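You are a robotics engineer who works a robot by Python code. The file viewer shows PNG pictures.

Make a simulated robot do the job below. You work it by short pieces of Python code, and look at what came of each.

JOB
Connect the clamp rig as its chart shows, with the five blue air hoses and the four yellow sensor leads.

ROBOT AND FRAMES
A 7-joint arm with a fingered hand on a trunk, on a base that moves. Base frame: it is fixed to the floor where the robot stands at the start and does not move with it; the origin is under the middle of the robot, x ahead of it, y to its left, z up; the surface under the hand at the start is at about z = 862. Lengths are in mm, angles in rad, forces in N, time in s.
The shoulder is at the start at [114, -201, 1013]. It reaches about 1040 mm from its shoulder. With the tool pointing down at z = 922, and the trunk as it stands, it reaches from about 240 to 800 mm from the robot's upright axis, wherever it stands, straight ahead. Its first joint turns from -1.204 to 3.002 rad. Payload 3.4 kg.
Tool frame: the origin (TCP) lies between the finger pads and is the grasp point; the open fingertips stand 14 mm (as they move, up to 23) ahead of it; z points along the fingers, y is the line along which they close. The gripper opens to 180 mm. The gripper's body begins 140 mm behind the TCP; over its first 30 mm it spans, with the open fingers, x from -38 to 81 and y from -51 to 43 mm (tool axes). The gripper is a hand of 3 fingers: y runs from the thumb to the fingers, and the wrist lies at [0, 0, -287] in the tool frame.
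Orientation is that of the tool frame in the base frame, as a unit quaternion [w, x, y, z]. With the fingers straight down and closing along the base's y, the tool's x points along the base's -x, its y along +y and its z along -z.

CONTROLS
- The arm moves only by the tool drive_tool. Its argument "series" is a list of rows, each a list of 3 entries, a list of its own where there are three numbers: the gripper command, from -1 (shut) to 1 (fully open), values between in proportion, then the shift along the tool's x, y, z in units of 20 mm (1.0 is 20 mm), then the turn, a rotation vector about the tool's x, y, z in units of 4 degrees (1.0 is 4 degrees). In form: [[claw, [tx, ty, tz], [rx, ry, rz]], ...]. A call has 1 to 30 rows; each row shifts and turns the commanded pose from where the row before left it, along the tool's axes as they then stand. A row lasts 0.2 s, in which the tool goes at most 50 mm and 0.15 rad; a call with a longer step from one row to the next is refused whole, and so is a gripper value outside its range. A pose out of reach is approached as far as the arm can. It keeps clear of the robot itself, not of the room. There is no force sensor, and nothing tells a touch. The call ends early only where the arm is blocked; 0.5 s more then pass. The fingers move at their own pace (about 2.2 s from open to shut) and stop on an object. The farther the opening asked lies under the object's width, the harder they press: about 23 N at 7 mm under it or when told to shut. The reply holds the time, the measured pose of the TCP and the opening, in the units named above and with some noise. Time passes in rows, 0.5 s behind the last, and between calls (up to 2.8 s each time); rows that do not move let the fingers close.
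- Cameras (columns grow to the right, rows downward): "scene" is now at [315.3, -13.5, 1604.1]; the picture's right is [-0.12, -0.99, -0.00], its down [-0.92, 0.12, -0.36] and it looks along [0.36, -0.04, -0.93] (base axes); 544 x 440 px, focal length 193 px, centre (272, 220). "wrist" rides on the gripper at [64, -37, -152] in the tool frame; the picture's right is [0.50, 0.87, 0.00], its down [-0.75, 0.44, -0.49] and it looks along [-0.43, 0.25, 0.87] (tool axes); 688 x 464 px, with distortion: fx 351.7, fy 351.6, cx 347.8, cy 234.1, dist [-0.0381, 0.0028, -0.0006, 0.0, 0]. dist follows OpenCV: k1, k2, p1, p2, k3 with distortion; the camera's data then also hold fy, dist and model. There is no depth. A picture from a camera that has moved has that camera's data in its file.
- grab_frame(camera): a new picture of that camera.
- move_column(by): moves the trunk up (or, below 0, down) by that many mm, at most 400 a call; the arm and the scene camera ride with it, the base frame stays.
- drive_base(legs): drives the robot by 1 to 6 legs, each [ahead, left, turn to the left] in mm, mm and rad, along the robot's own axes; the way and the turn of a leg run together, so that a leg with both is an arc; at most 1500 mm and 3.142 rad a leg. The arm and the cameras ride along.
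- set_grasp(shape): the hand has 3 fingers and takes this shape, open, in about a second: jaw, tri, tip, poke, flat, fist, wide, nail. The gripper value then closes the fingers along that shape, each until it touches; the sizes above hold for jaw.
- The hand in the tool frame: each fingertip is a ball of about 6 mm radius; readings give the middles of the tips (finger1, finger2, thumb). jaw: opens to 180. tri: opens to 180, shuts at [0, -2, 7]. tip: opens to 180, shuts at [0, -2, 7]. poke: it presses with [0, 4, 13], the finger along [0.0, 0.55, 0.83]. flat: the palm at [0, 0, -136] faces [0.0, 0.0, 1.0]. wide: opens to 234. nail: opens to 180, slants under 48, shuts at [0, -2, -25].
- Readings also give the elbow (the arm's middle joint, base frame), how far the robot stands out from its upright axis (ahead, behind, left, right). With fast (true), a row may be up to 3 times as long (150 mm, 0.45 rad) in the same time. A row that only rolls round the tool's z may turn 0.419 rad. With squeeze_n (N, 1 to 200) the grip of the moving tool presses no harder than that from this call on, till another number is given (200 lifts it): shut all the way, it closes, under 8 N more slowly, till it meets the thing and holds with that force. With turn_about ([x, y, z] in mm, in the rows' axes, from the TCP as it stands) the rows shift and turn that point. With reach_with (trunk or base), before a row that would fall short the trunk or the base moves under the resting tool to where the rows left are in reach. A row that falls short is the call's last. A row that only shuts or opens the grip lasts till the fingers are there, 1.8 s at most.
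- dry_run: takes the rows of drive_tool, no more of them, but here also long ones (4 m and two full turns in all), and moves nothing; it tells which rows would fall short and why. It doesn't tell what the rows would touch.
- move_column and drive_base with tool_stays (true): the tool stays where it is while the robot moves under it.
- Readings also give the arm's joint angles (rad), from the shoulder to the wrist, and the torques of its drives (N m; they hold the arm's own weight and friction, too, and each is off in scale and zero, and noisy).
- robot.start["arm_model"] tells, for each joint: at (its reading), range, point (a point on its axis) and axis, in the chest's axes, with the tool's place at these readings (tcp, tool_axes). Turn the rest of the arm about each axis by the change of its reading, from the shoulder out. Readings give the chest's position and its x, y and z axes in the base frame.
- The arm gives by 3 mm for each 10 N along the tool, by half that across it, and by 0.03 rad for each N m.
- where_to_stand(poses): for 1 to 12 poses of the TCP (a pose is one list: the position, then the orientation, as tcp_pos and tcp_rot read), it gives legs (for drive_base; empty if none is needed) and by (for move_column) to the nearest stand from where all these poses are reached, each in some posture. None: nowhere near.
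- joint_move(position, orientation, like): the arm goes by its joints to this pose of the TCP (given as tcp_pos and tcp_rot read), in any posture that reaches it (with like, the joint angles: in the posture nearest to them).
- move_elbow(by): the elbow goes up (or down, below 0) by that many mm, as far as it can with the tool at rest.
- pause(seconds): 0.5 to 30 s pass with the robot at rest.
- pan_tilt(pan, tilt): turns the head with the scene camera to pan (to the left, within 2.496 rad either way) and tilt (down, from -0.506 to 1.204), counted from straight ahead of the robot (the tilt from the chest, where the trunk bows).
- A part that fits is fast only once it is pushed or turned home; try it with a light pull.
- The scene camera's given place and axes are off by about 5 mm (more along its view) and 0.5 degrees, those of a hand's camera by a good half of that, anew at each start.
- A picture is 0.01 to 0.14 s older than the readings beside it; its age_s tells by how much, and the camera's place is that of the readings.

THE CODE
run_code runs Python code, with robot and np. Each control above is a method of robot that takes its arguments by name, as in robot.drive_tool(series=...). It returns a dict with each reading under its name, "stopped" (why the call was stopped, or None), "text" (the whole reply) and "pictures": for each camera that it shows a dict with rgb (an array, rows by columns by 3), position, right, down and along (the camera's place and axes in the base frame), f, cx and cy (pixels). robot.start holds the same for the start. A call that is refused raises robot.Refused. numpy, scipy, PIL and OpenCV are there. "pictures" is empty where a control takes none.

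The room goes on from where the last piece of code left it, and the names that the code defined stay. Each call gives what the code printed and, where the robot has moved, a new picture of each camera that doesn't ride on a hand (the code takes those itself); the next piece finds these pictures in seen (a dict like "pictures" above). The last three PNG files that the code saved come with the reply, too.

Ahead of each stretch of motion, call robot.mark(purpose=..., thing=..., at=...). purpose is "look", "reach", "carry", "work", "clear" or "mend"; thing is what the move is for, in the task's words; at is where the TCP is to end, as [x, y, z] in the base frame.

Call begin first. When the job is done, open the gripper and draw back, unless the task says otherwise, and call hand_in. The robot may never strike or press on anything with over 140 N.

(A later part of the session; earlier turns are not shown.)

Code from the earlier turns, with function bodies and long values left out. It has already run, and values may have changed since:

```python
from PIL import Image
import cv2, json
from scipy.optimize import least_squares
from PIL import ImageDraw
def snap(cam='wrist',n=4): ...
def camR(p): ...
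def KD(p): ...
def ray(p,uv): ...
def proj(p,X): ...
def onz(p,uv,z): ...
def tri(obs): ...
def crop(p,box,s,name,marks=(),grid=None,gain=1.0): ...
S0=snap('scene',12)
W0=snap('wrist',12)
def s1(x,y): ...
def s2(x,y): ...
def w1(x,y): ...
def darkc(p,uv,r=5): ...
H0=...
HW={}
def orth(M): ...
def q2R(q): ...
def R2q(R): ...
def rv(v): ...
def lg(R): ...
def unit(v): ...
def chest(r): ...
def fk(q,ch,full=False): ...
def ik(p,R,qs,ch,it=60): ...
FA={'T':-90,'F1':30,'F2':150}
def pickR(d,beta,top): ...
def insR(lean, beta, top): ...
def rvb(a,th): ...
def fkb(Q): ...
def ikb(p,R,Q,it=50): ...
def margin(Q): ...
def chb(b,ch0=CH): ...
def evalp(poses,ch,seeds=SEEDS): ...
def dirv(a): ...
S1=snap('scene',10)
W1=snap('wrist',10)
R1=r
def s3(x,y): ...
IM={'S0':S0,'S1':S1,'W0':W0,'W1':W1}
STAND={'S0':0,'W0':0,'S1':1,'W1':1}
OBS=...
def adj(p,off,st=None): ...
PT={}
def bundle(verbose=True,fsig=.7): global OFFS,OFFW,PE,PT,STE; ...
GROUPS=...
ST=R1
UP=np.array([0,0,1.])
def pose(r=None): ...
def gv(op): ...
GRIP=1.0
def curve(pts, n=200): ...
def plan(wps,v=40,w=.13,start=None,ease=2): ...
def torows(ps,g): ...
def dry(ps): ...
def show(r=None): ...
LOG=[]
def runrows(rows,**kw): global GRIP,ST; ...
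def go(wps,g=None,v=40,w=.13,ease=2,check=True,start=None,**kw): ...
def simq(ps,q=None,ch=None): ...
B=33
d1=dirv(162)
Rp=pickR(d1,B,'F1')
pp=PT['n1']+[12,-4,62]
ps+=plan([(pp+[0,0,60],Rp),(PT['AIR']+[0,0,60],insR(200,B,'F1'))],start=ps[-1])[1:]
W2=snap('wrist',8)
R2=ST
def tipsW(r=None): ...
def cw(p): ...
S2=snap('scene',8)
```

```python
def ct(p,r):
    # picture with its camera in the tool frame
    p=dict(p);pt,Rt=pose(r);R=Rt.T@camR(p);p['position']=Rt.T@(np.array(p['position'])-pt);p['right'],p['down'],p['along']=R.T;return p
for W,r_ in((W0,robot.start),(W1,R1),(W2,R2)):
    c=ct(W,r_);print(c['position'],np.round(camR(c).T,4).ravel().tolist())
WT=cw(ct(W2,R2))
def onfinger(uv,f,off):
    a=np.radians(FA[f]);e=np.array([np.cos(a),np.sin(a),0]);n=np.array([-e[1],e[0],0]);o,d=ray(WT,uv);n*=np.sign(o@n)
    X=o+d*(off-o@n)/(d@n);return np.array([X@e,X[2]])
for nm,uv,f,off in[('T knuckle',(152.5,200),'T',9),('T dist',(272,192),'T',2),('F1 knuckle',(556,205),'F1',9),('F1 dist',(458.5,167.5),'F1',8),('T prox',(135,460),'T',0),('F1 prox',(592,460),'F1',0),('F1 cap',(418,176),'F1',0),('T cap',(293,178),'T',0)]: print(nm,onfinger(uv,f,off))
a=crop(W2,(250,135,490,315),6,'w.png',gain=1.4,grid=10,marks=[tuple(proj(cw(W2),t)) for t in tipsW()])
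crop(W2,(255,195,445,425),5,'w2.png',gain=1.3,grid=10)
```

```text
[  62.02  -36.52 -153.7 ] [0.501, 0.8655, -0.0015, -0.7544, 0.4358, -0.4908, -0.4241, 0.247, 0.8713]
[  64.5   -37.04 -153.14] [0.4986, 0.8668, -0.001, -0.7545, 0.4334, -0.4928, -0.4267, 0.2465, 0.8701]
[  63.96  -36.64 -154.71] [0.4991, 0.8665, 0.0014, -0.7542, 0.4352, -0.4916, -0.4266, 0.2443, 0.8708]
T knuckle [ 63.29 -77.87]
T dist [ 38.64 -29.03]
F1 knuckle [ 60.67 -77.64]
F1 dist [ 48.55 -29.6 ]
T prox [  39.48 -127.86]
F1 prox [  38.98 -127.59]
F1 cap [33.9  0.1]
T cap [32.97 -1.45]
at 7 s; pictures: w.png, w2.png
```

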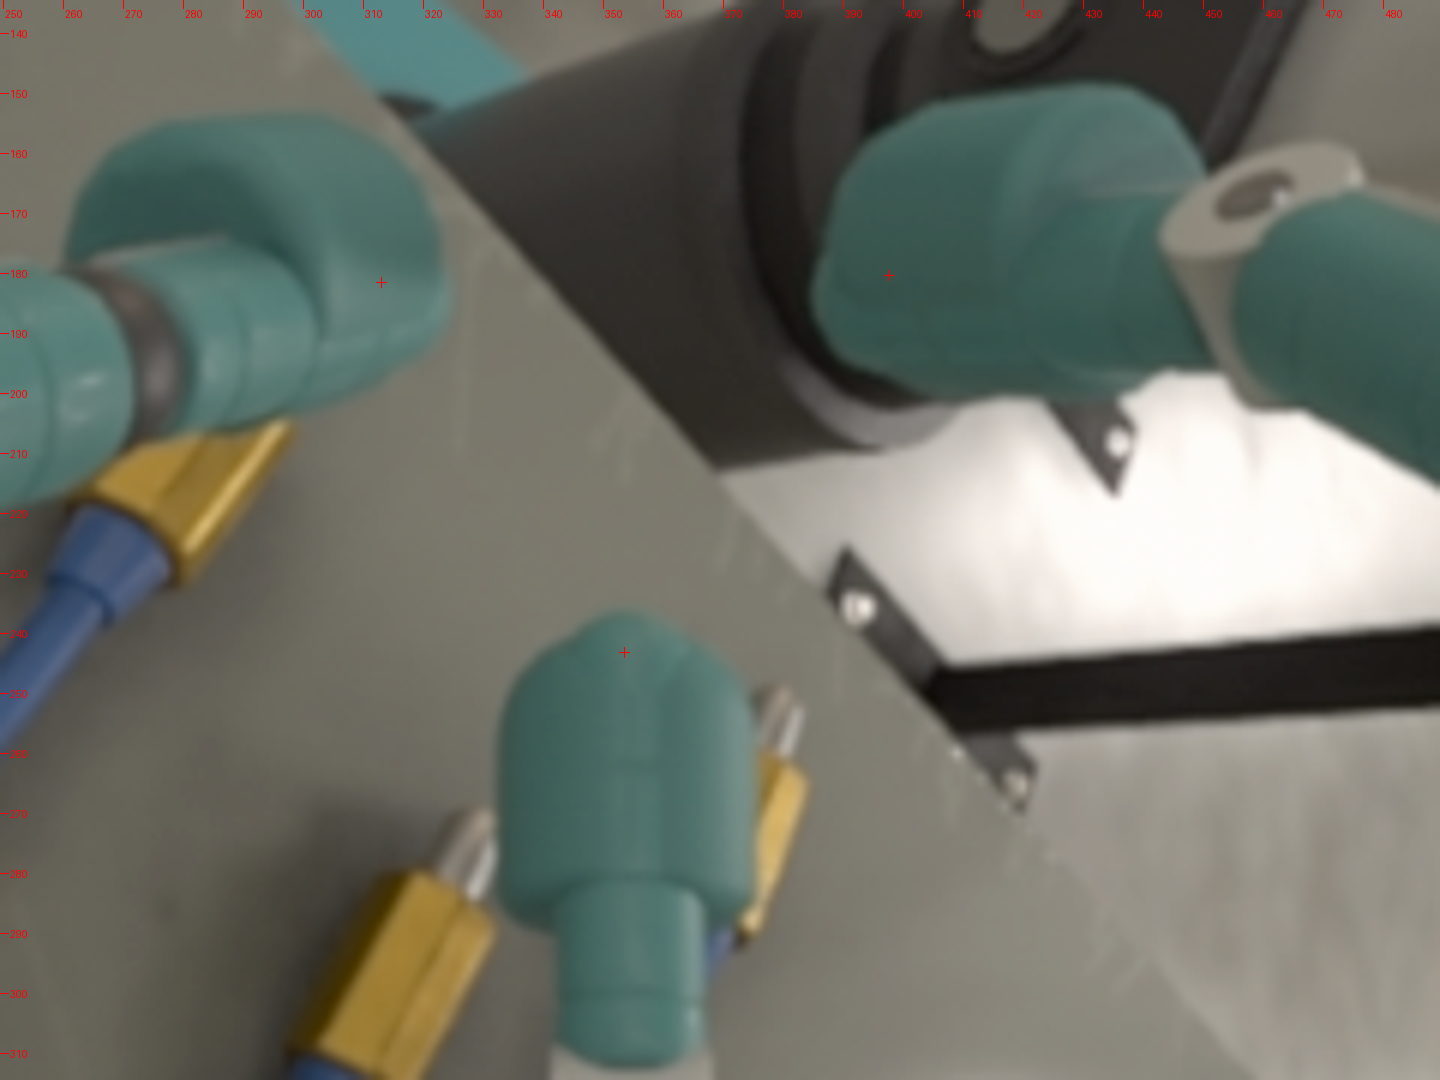

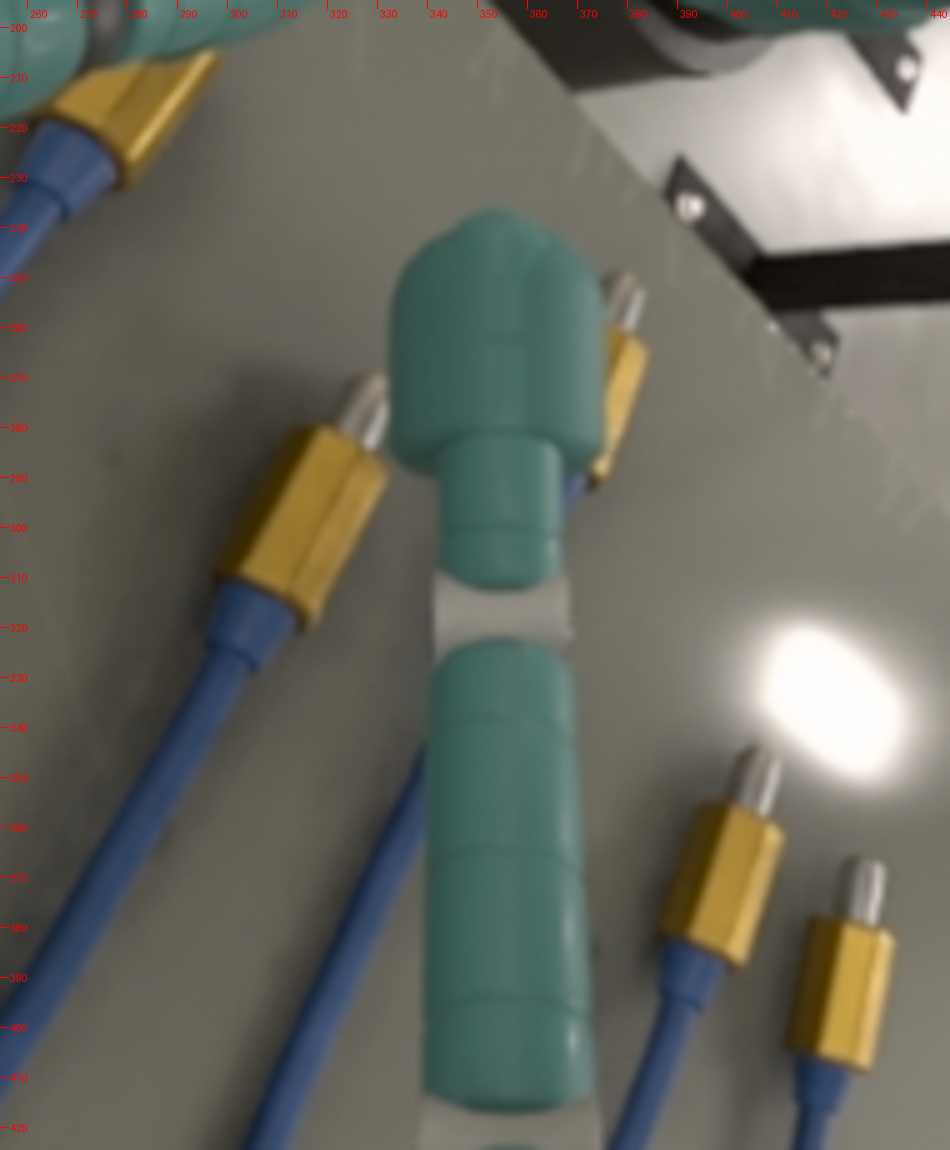

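```python
from scipy import ndimage as ndi
MP=np.array([64.1,-37.0,-152.0]);MR=orth(np.array([[.5,.866,0],[-.7544,.4355,-.4917],[-.4258,.2458,.8708]]).T)
def toolpose(W):
    R=camR(W)@MR.T;return np.array(W['position'])-R@MP,R
for W,r_ in((W0,robot.start),(W1,R1),(W2,R2)):
    a,Ra=toolpose(W);b,Rb=pose(r_);print(a,a-b,np.degrees(lg(Ra@Rb.T)))
def frame(ax,roll=0,ref=UP):
    ax=unit(ax);u=ref-ax*(ref@ax)
    if np.linalg.norm(u)<.2: u=np.array([1.,0,0])-ax*ax[0]
    u=unit(u);v=np.cross(ax,u);return np.cos(roll)*u+np.sin(roll)*v,np.cos(roll)*v-np.sin(roll)*u
def ring(c,ax,r,n=24,roll=0,ph=0,ref=UP):
    u,v=frame(ax,roll,ref);a=np.arange(n)*2*np.pi/n+ph;return c+r*(np.cos(a)[:,None]*u+np.sin(a)[:,None]*v)
def sdpoly(uv,xx,yy):
    h=cv2.convexHull(uv.astype(np.float32),returnPoints=False)[:,0];P=uv[h];E=np.roll(P,-1,0)-P;N=np.c_[E[:,1],-E[:,0]]/(np.linalg.norm(E,axis=1)[:,None]+1e-9)
    if ((P.mean(0)-P[0])@N[0])>0:N=-N
    return (xx[...,None]*N[:,0]+yy[...,None]*N[:,1]-(P*N).sum(1)).max(-1)
def masks(rgb):
    a=rgb.astype(float)+4;s=a.sum(2);R,G,Bl=a[...,0],a[...,1],a[...,2]
    brass=np.clip(((R-Bl)/s-.10)/.2,0,1);teal=((G-R)/s>.035)&(G>Bl-8);blue=((Bl-R)/s>.04)&~teal
    return brass,teal,blue
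HEX={'r':7.6,'L':22.,'pr':3.4,'pl':11.}
def hexpts(c,ax,roll,D=None,ref=UP):
    D=D or HEX;ax=unit(ax);return np.r_[ring(c+ax*D['L']/2,ax,D['r'],6,roll,np.pi/6,ref),ring(c-ax*D['L']/2,ax,D['r'],6,roll,np.pi/6,ref)]
def silres(W,c,ax,roll,c0,D=None,ref=UP,cache={}):
    key=(id(W['rgb']),tuple(np.round(c0,2)))
    if key not in cache:
        u=proj(W,c0);dep=(c0-W['position'])@W['along'];R=int(24*W['f']/dep)+3
        x0,x1,y0,y1=max(0,int(u[0])-R),min(688,int(u[0])+R),max(0,int(u[1])-R),min(464,int(u[1])+R)
        br,te,bl=masks(W['rgb'][y0:y1,x0:x1]);ok=~ndi.binary_dilation(te|bl,iterations=2);yy,xx=np.mgrid[y0:y1,x0:x1]
        cache[key]=(br[ok],xx[ok].astype(float),yy[ok].astype(float),W['rgb'])
    br,xx,yy,_=cache[key]
    return 1/(1+np.exp(np.clip(sdpoly(proj(W,hexpts(c,ax,roll,D,ref)),xx,yy)/.6,-30,30)))-br
def plugpolys(c,ax,roll,D=None,ref=UP):
    D=D or HEX;ax=unit(ax);h=hexpts(c,ax,roll,D,ref);f=c+ax*D['L']/2;t=f+ax*D['pl']
    return [h[[0,1,2,3,4,5,0]],h[[6,7,8,9,10,11,6]]]+[h[[i,i+6]] for i in range(6)]+[ring(t,ax,D['pr'])[np.r_[0:24,0]],np.array([c-ax*(D['L']/2+15),t])]
def view(W,ctr,R=45,s=7,name=None,polys=(),marks=(),gain=1.3,grid=10):
    u=np.array(ctr,float) if len(ctr)==2 else proj(W,ctr);box=(int(u[0])-R,int(u[1])-R,int(u[0])+R,int(u[1])+R)
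    im=crop(W,box,s,None,marks=marks,gain=gain,grid=grid);d=ImageDraw.Draw(im)
    for P in polys:
        col='red'
        if isinstance(P,tuple):P,col=P
        d.line([tuple(v) for v in (proj(W,P)+.5-box[:2])*s],fill=col)
    if name: im.save(name)
    return im
def side(ims,name):
    im=Image.new('RGB',(sum(i.width for i in ims),max(i.height for i in ims)));x=0
    for i in ims: im.paste(i,(x,0));x+=i.width
    im.save(name)
items=[(cw(W2),'n1'),(cw(W2),'n2'),(cw(W2),'n4'),(cw(W2),'n5'),(cw(W1),'n4'),(cw(W1),'n5')]
nm=['n1','n2','n4','n5'];an={'n1':162,'n2':167,'n4':168,'n5':175}
def f(x):
    D=dict(HEX,r=x[0],L=x[1]);res=[]
    for W,k in items:
        i=nm.index(k);v=x[3+3*i:6+3*i];res.append(silres(W,np.r_[v[:2],x[2]],np.r_[dirv(v[2]),0],0,PT[k],D))
    return np.concatenate(res)
s=least_squares(f,np.r_[7.6,22,860.7,np.ravel([[PT[k][0],PT[k][1],an[k]] for k in nm])],diff_step=None,x_scale=1.0);x=s.x;print(x[:3],x[3:].reshape(-1,3))
D=dict(HEX,r=x[0],L=x[1]);ims=[]
for W,k in items[:4]:
    v=x[3+3*nm.index(k):][:3];c=np.r_[v[:2],x[2]];ims.append(view(W,c,35,6,polys=plugpolys(c,np.r_[dirv(v[2]),0],0,D)))
side(ims,'w.png');print(onz(cw(W2),darkc(W2,(216,122.5),10),865),PT['scNL'])
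```

```text
[ 416.4  -157.32 1144.74] [1.8  0.68 1.64] [0.05 0.09 0.07]
[ 435.36  460.87 1143.74] [-0.24  0.07  1.24] [ 0.1  -0.03 -0.09]
[373.73 255.98 927.43] [ 2.33 -0.52  1.33] [-0.09 -0.05  0.  ]
[  8.01  22.84 858.12] [[360.75 257.62 167.29]
 [399.17 307.23 170.95]
 [415.53 419.9  171.7 ]
 [423.   463.6  180.77]]
[345.76 195.22 865.  ] [344.27 196.32 865.04]
at 7 s; pictures: w.png
```

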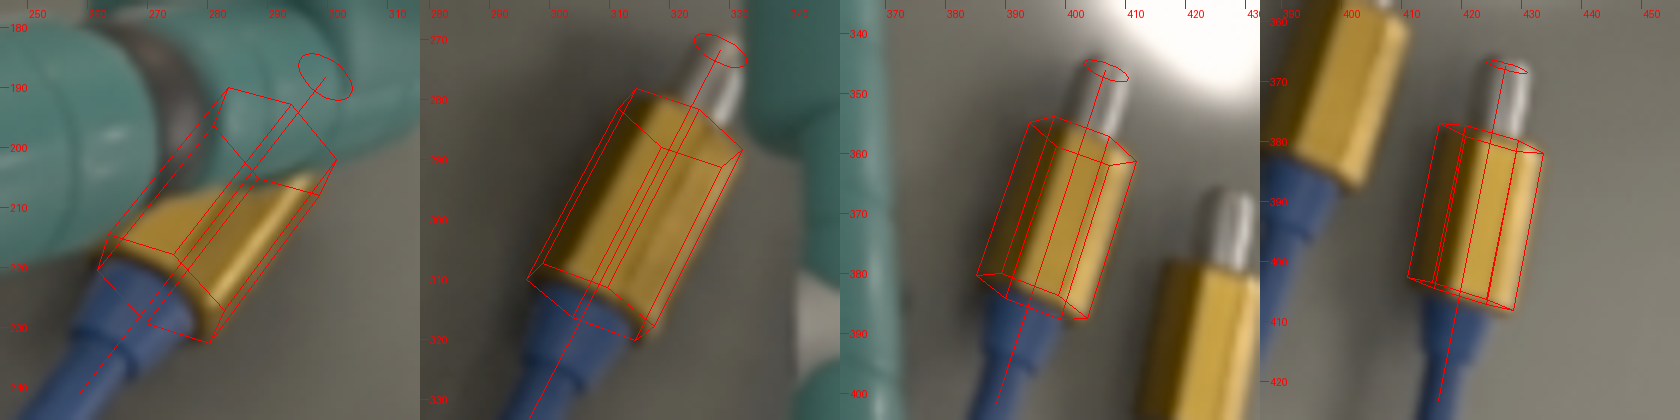

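```python
def f(x):
    D=dict(HEX,r=x[0],L=x[1]);res=[]
    for W,k in items:
        i=nm.index(k);v=x[3+3*i:6+3*i];res.append(silres(W,np.r_[v[:2],x[2]],np.r_[dirv(v[2]),0],np.pi/6,PT[k],D))
    return np.concatenate(res)
s=least_squares(f,x);x=s.x;print(x[:3],x[3:].reshape(-1,3));XP=x.copy()
D=dict(HEX,r=x[0],L=x[1]);ims=[]
IM['W2']=W2;STAND['W2']=1;IM['S2']=S2;STAND['S2']=1
OBS=[o for o in OBS if not(o[0]=='W1' and o[1] in('n4','n5'))]
for (W,k),iname in zip(items,['W2']*4+['W1']*2):
    v=x[3+3*nm.index(k):][:3];c=np.r_[v[:2],x[2]]
    if iname=='W2': ims.append(view(W,c,35,6,polys=plugpolys(c,np.r_[dirv(v[2]),0],np.pi/6,D)))
    s_=least_squares(lambda y:silres(W,c+[y[0],y[1],0],np.r_[dirv(y[2]),0],np.pi/6,PT[k],D),[0,0,v[2]])
    if k!='n1': OBS.append((iname,k,proj(W,c+[s_.x[0],s_.x[1],0]),.5))
side(ims,'w.png')
OBS.append(('W2','scNL',darkc(W2,(216,122.5),10),.7))
s=bundle()
```

```text
[  8.19  22.77 857.98] [[361.7  256.61 166.39]
 [399.14 307.63 169.56]
 [415.56 419.89 170.76]
 [423.   463.5  180.82]]
chi 0.21080544494577946 scene [-1.03  1.44  1.83  0.49 -1.89  1.03] wrist [-2.76 -0.42  0.75 -0.16 -0.68 -0.65] sd [0.81 1.9  1.39 0.74 0.84 1.03] stand [[0.27 1.47 0.38]] [2.42 2.18 0.99]
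A1 [623.63 107.03 895.64] [2.54 2.22 1.52]
A2 [616.18  27.17 895.63] [2.4  1.98 1.52]
AIR [516.83 152.6  902.32] [2.38 2.52 2.21]
B1 [619.72  67.18 895.64] [2.47 2.09 1.52]
B2 [612.36 -12.62 895.61] [2.33 1.87 1.51]
CIN [485.04 -26.21 895.91] [1.97 1.73 1.53]
COUT [492.72  53.74 895.86] [2.07 1.95 1.53]
P [627.29 146.99 895.64] [2.59 2.32 1.5 ]
S1 [ 476.75 -115.98  892.03] [1.94 1.56 1.75]
S2 [ 467.48 -215.54  892.04] [1.95 1.46 1.76]
S3 [ 367.15 -105.8   892.05] [1.69 1.58 1.76]
S4 [ 357.71 -205.74  892.03] [1.76 1.47 1.76]
SIN [375.39 -16.08 895.9 ] [1.74 1.76 1.53]
SOUT [382.75  63.64 895.91] [1.83 2.   1.52]
X1 [ 602.68 -117.44  891.5 ] [2.3  1.71 1.72]
X2 [ 599.   -157.38  891.48] [2.3  1.67 1.72]
X3 [ 595.22 -197.37  891.51] [2.28 1.66 1.73]
X4 [ 591.52 -237.28  891.5 ] [2.29 1.66 1.73]
f1 [819.44 159.61 857.77] [3.46 2.82 1.46]
f2 [861.98 228.38 857.77] [3.84 3.04 1.46]
f3 [824.87 315.8  857.76] [3.82 3.18 1.46]
f4 [879.76 353.88 857.77] [4.13 3.39 1.46]
f5 [891.14 473.89 857.77] [4.34 3.62 1.46]
n1 [361.81 258.58 857.76] [2.4  2.72 1.46]
n2 [398.17 309.12 857.76] [2.44 2.71 1.45]
n3 [357.54 355.27 857.76] [2.62 2.98 1.46]
n4 [414.73 421.26 857.78] [2.7  2.89 1.45]
n5 [422.03 464.86 857.75] [2.81 3.01 1.46]
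scFL [671.49 166.94 862.52] [2.82 2.44 1.56]
scNL [343.78 197.25 862.55] [2.11 2.5  1.56]
scNR [ 302.03 -250.33  862.55] [1.91 1.86 1.57]
at 7 s; pictures: w.png
```

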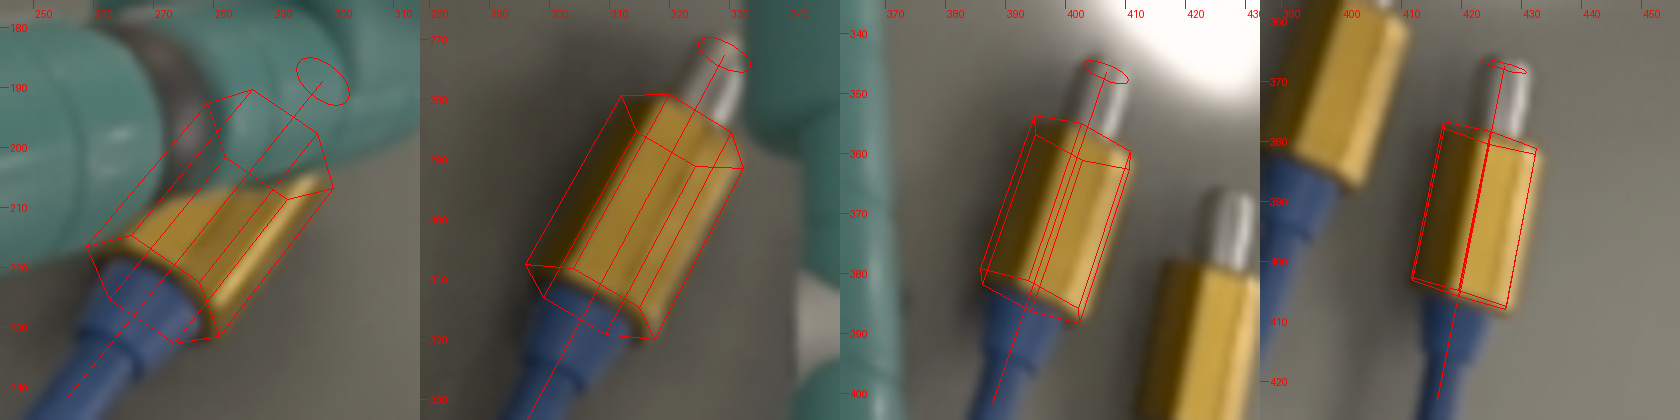

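```python
import re
def drytips(rows):
    t=robot.dry_run(series=rows)['text'];return np.array(json.loads(t.split('(base frame): ')[1].split('\n')[0]))
print(drytips([[GRIP,[0,0,0],[0,0,0]]]));print(tipsW());a,Ra=toolpose(W2);print(np.array(ST['fingertips'])@Ra.T+a)
L=[];rng=np.random.default_rng(0)
for i in range(12):
    d=rng.uniform(-1,1,3);L.append(drytips([[GRIP,(d/20).tolist(),[0,0,0]]])-Ra@d)
print(np.mean(L,0),np.std(L,0))
# n1 axis by hand: boot end and hose
W=cw(W2)
crop(W2,(180,190,320,340),7,'w.png',gain=1.3,grid=10)
for uv in [(264.5,232.5),(255,244),(230,277),(188,325)]: print(onz(W,uv,858),onz(W,uv,855))
```

```text
[[353. 262. 941.]
 [378. 276. 910.]
 [365. 237. 910.]]
[[352.69 262.92 942.18]
 [377.99 276.4  911.47]
 [365.39 237.61 911.79]]
[[355.   262.43 943.48]
 [380.33 275.85 912.78]
 [367.73 237.06 913.15]]
[[352.84 262.46 940.67]
 [378.42 276.13 910.34]
 [365.34 236.63 910.5 ]] [[0.2  0.34 0.28]
 [0.35 0.26 0.26]
 [0.36 0.32 0.22]]
[378.63 253.01 858.  ] [377.37 254.54 855.  ]
[388.06 250.6  858.  ] [386.95 252.09 855.  ]
[412.09 245.5  858.  ] [411.37 246.91 855.  ]
[443.3  236.35 858.  ] [443.1  237.61 855.  ]
at 7 s; pictures: scene, w.png
```

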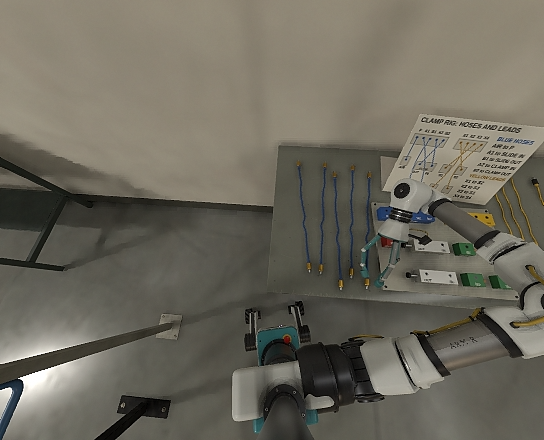

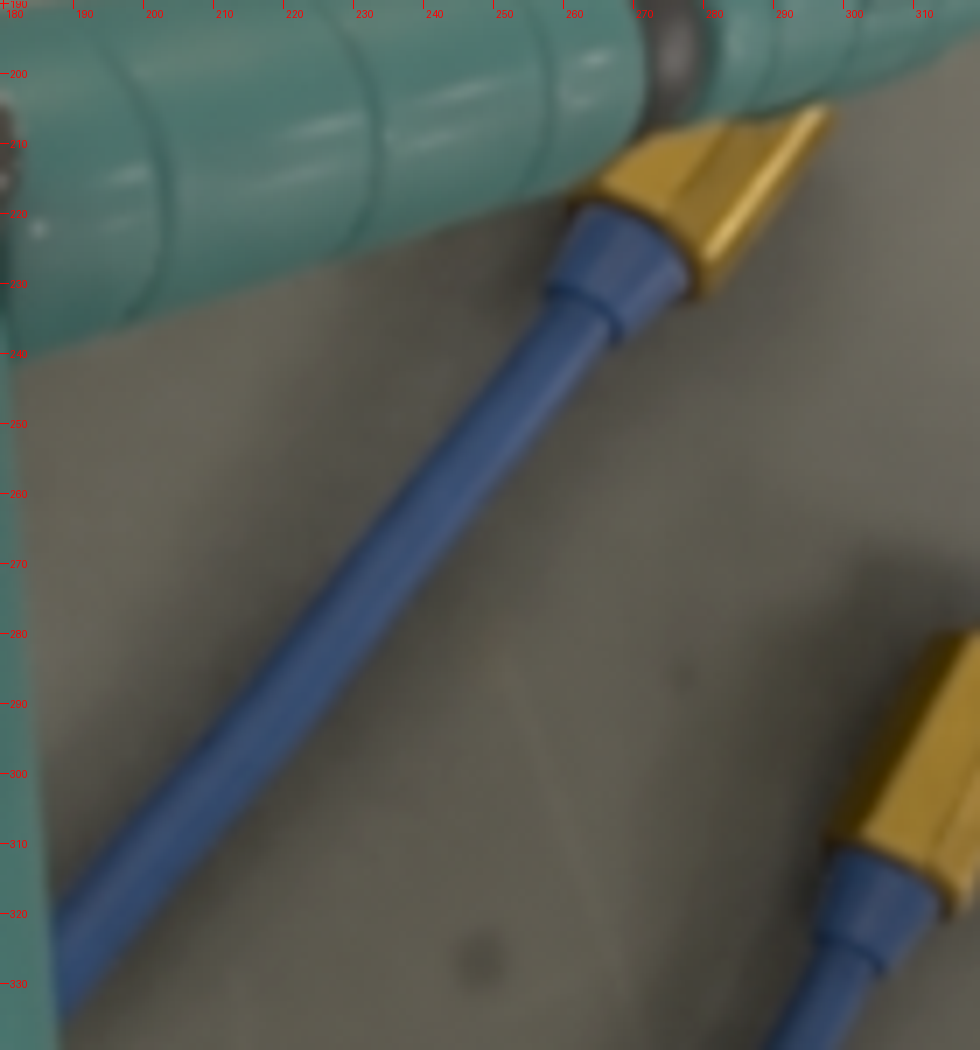

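```python
MP=np.array([63.7,-36.8,-153.6])
def tdir(top): a=np.radians(FA[top]);return np.array([np.cos(a),np.sin(a),0])
def grasp_pose(c,ang,beta,top,r,back=5,zt=857.3):
    d=np.r_[dirv(ang),0];R=pickR(d,beta,top);mid=np.array([c[0],c[1],zt])-back*d
    return mid-R@(-tdir(top)*r/2+[0,0,7.5]),R
def cmdpose():
    # commanded tool position, from the dry run's fingertips
    ft=np.array(ST['fingertips']);p,R=pose();L=[]
    for i in range(6):
        d=(np.array([i,(i*5+2)%6,(i*5+4)%6])-2.5)/6;dt=R.T@d
        L.append((drytips([[GRIP,(dt/20).tolist(),[0,0,0]]])-d-ft@R.T).mean(0))
    return np.mean(L,0)
c1=np.array([361.2,257.4,858]);pg,Rg=grasp_pose(c1,166.5,33,'F1',19,back=6,zt=858.5)
print(pg,cmdpose(),toolpose(W2)[0])
robot.mark(purpose='reach',thing='near plug of the first blue air hose',at=pg.tolist())
go([(pg+[0,0,25],Rg),(pg,Rg)],g=gv(27),v=16,start=((toolpose(W2)[0]+pose()[0])/2,pose()[1]))
W3=snap();R3=ST;a,Ra=toolpose(W3);print('cam',a-pg,'cmd',cmdpose()-pg);print(np.array(ST['fingertips'])@Ra.T+a)
def tipsC(W,r=None):
    a,Ra=toolpose(W);return np.array((r or ST)['fingertips'])@Ra.T+a
HEX.update(r=7.8,L=22.)
view(cw(W3),(352,215),80,6,'w.png',polys=plugpolys(c1,np.r_[dirv(166.5),0],np.pi/6),marks=[tuple(proj(cw(W3),t)) for t in tipsC(W3)])
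```

```text
[368.12 255.74 870.55] [371.55 255.91 924.73] [372.22 256.08 926.76]
t 8.4 tcp [367.7, 255.6, 870.0] open 26.8 tips [[16.8, 10.2, 7.5], [-17.6, 10.5, 7.3], [-0.2, -20.1, 6.9]] 
  q [-0.14, 2.203, -0.065, 1.765, -0.593, 1.859, 1.466] tq [14.8, 15.25, 6.57, -3.74, 0.61, 0.22, -0.08] elbow [304.1, 92.0, 1201.3] stop None
  rows 6 err [-0.42 -0.14 -0.55] [ 0.09  0.54 -0.22]
cam [-0.58  0.61 -0.28] cmd [ 0.02 -0.32 -1.4 ]
[[351.24 260.78 882.8 ]
 [371.05 273.92 857.94]
 [363.11 239.63 857.92]]
at 8 s; pictures: scene, w.png
```

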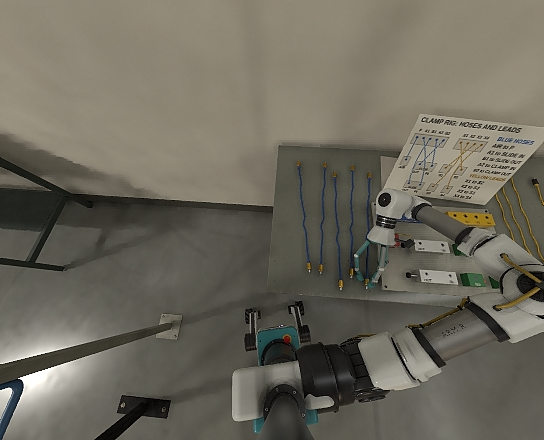

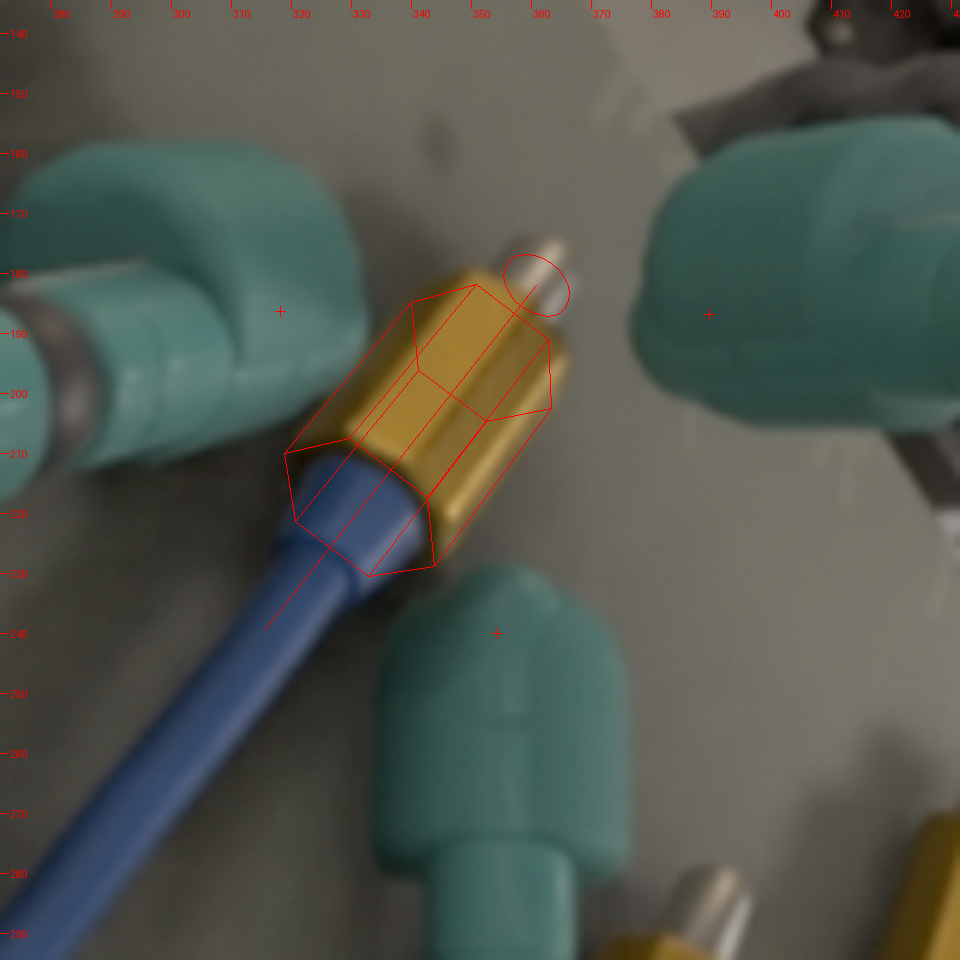

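```python
def rel(dps,g=None,**kw):
    p,R=pose();g=GRIP if g is None else g
    rows=[[float(g[i] if hasattr(g,'__len__') else g),(R.T@np.array(d,float)/20).tolist(),[0,0,0]] for i,d in enumerate(dps)]
    r=runrows(rows,**kw);show();return r
rel([[0,0,-2.5],[0,0,-0.7],[0,0,0]],g=[GRIP,-1,-1])
W4=snap();R4=ST;a,Ra=toolpose(W4);print('cam',a-pg,'cmd',cmdpose()-pg);print(tipsC(W4))
view(cw(W4),(352,215),80,6,'w.png',marks=[tuple(proj(cw(W4),t)) for t in tipsC(W4)])
```

```text
t 9.7 tcp [367.0, 256.8, 867.1] open 14.3 tips [[6.6, 4.8, 7.2], [-13.6, 9.0, 7.5], [0.4, -14.5, 7.1]] 
  q [-0.154, 2.206, -0.058, 1.763, -0.597, 1.854, 1.459] tq [14.11, 14.47, 6.53, -4.48, 0.27, 0.03, -0.15] elbow [304.2, 92.4, 1200.4] stop None
cam [-1.03 -0.46 -3.47] cmd [-0.25 -0.21 -4.78]
[[357.14 258.53 870.07]
 [368.09 270.03 856.9 ]
 [361.9  243.39 857.46]]
at 10 s; pictures: scene, w.png
```

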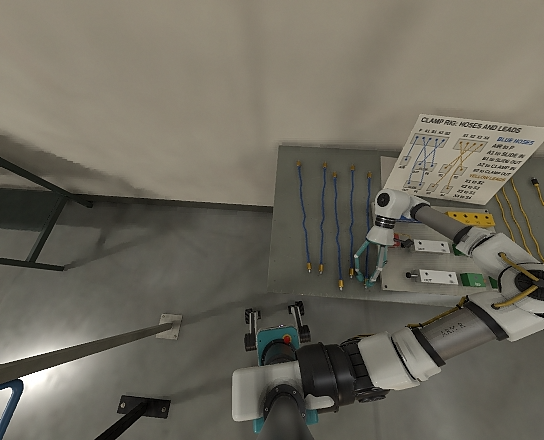

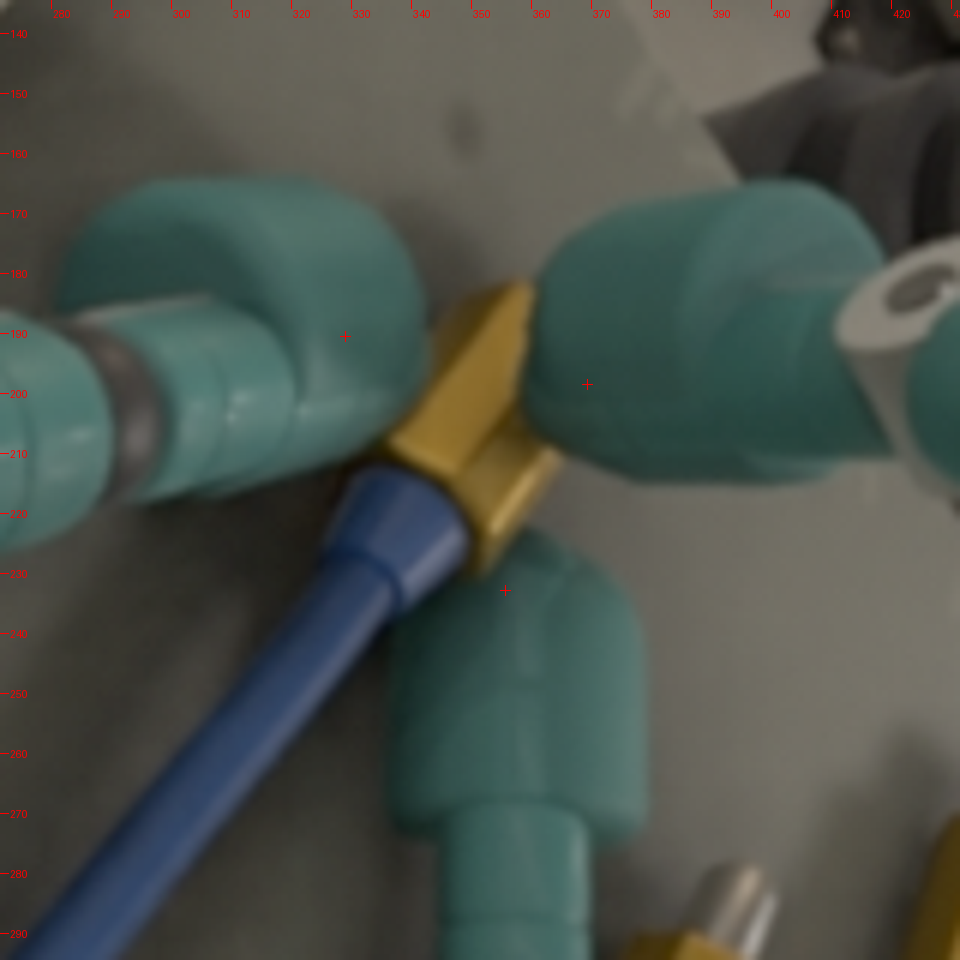

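```python
robot.mark(purpose='carry',thing='near plug of the first blue air hose, to AIR',at=(PT['AIR']+[0,0,25]).tolist())
rel([[0,0,4],[1,0,8],[3,-1,14],[5,-1,18]])
W5=snap();R5=ST;print(tipsC(W5))
view(cw(W5),(352,215),80,6,'w.png',marks=[tuple(proj(cw(W5),t)) for t in tipsC(W5)])
crop(W5,(0,0,688,464),2,'w2.png',gain=1.2)
```

```text
t 11.1 tcp [377.8, 255.2, 912.5] open 0.1 tips [[7.8, 3.7, 7.3], [-3.5, 2.6, 7.5], [0.2, -5.9, 8.1]] 
  q [-0.084, 2.238, -0.056, 1.73, -0.559, 1.944, 1.461] tq [15.45, 15.18, 6.8, -4.42, 0.88, 0.78, -0.06] elbow [295.0, 99.0, 1219.9] stop None
[[365.57 255.72 914.8 ]
 [371.91 259.04 905.98]
 [369.85 250.06 904.8 ]]
at 11 s; pictures: scene, w.png, w2.png
```

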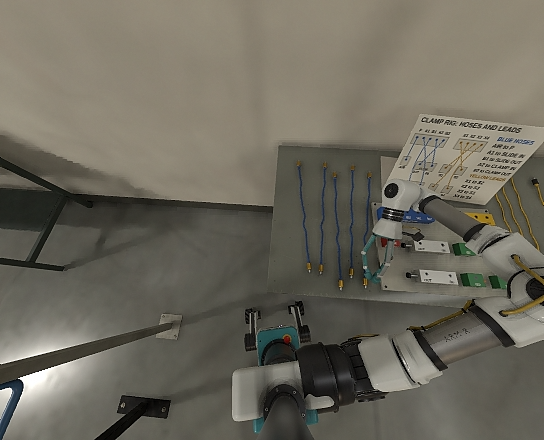

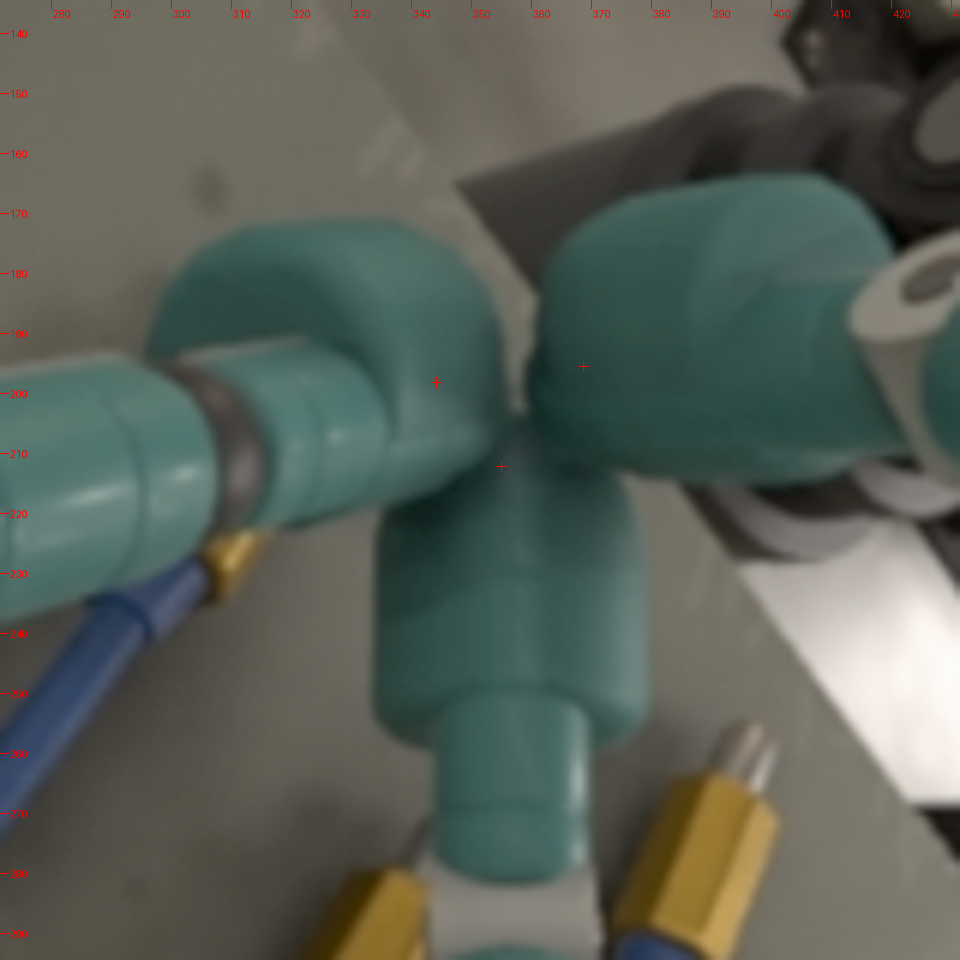

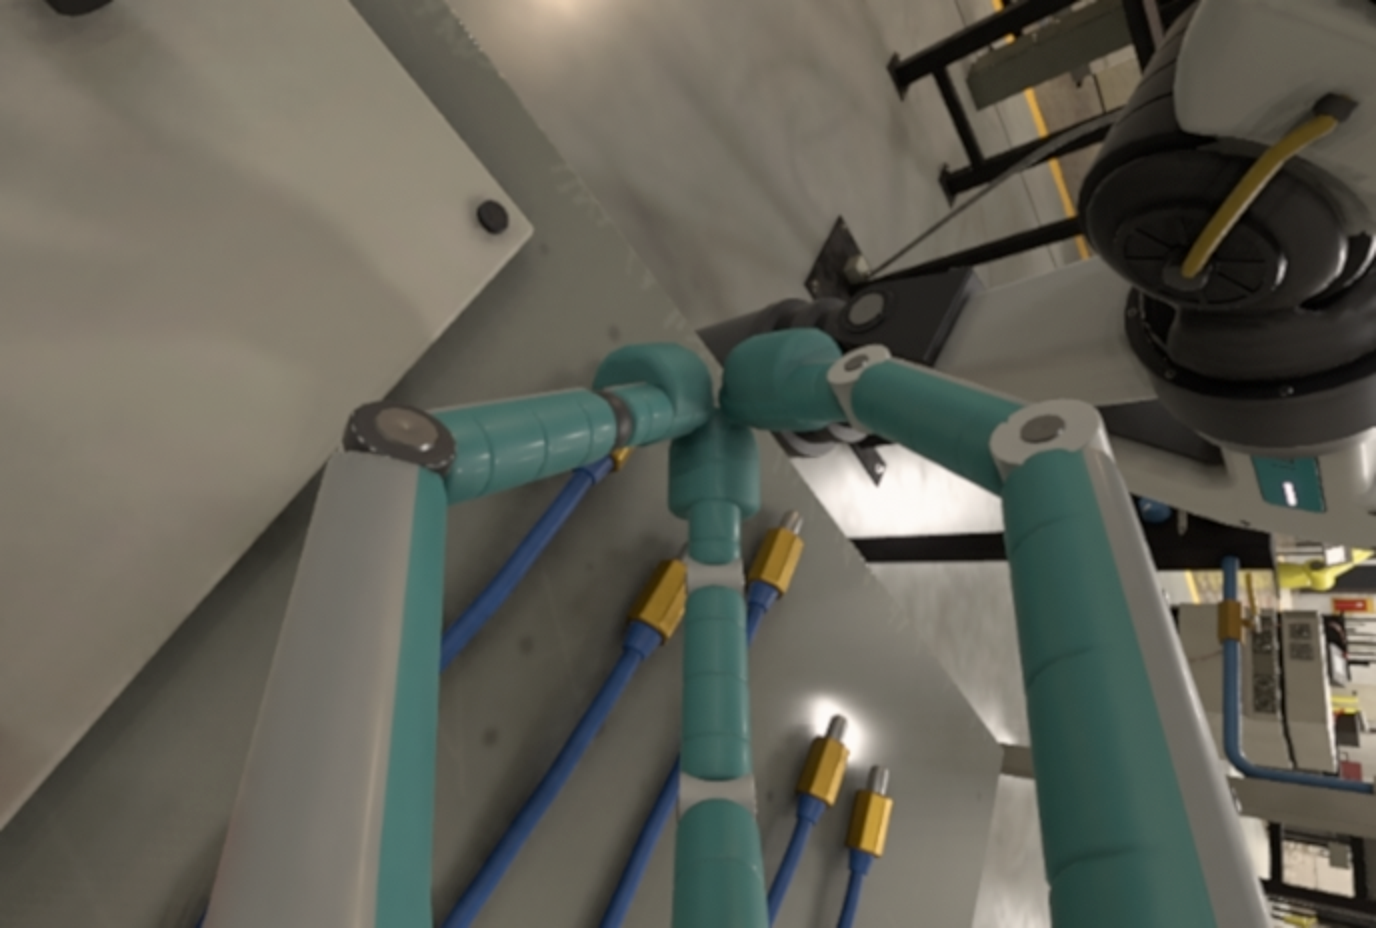

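```python
S5=snap('scene',8)
def cs(p): return adj(p,OFFS,STE[1])
def cw(p): return adj(p,OFFW)
sp=[[(W2,(245,133)),(W3,(344,159)),(W4,(348,155)),(W5,(306,165))],[(W2,(248,327)),(W5,(263,322))],[(W2,(233,371)),(W5,(245,368))],[(W2,(216,122.5)),(W5,(246,108))]]
for s_ in sp:
    o=[(cw(W),darkc(W,uv,7 if uv[1]>130 else 10)) for W,uv in s_];print([b for a,b in o],tri(o))
side([view(cw(W5),(290,245),45,8,polys=plugpolys(c1,np.r_[dirv(166.5),0],np.pi/6)),view(cs(S5),c1,20,18,polys=plugpolys(c1,np.r_[dirv(166.5),0],np.pi/6))],'w.png')
crop(W3,(0,0,688,464),2,'w2.png',gain=1.2);crop(W4,(0,0,688,464),2,'w3.png',gain=1.2)
```

```text
[array([240.59, 134.73]), array([344.45, 159.98]), array([348.93, 156.75]), array([306.65, 166.61])] (array([385.8 , 208.23, 915.28]), [17.19495438557351, 7.136824861931927, 7.093273426066184, 9.32934894902482])
[array([248.13, 326.81]), array([262.87, 321.93])] (array([433.41, 261.93, 869.24]), [0.03079126143224658, 0.03079126143234656])
[array([233.28, 371.16]), array([245.03, 368.08])] (array([456.18, 262.98, 871.35]), [0.0013544398756309402, 0.0013544398756608605])
[array([215.64, 122.91]), array([245.39, 108.38])] (array([349.65, 194.21, 872.24]), [0.21697734495463994, 0.21697734495457702])
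at 11 s; pictures: w.png, w2.png, w3.png
```

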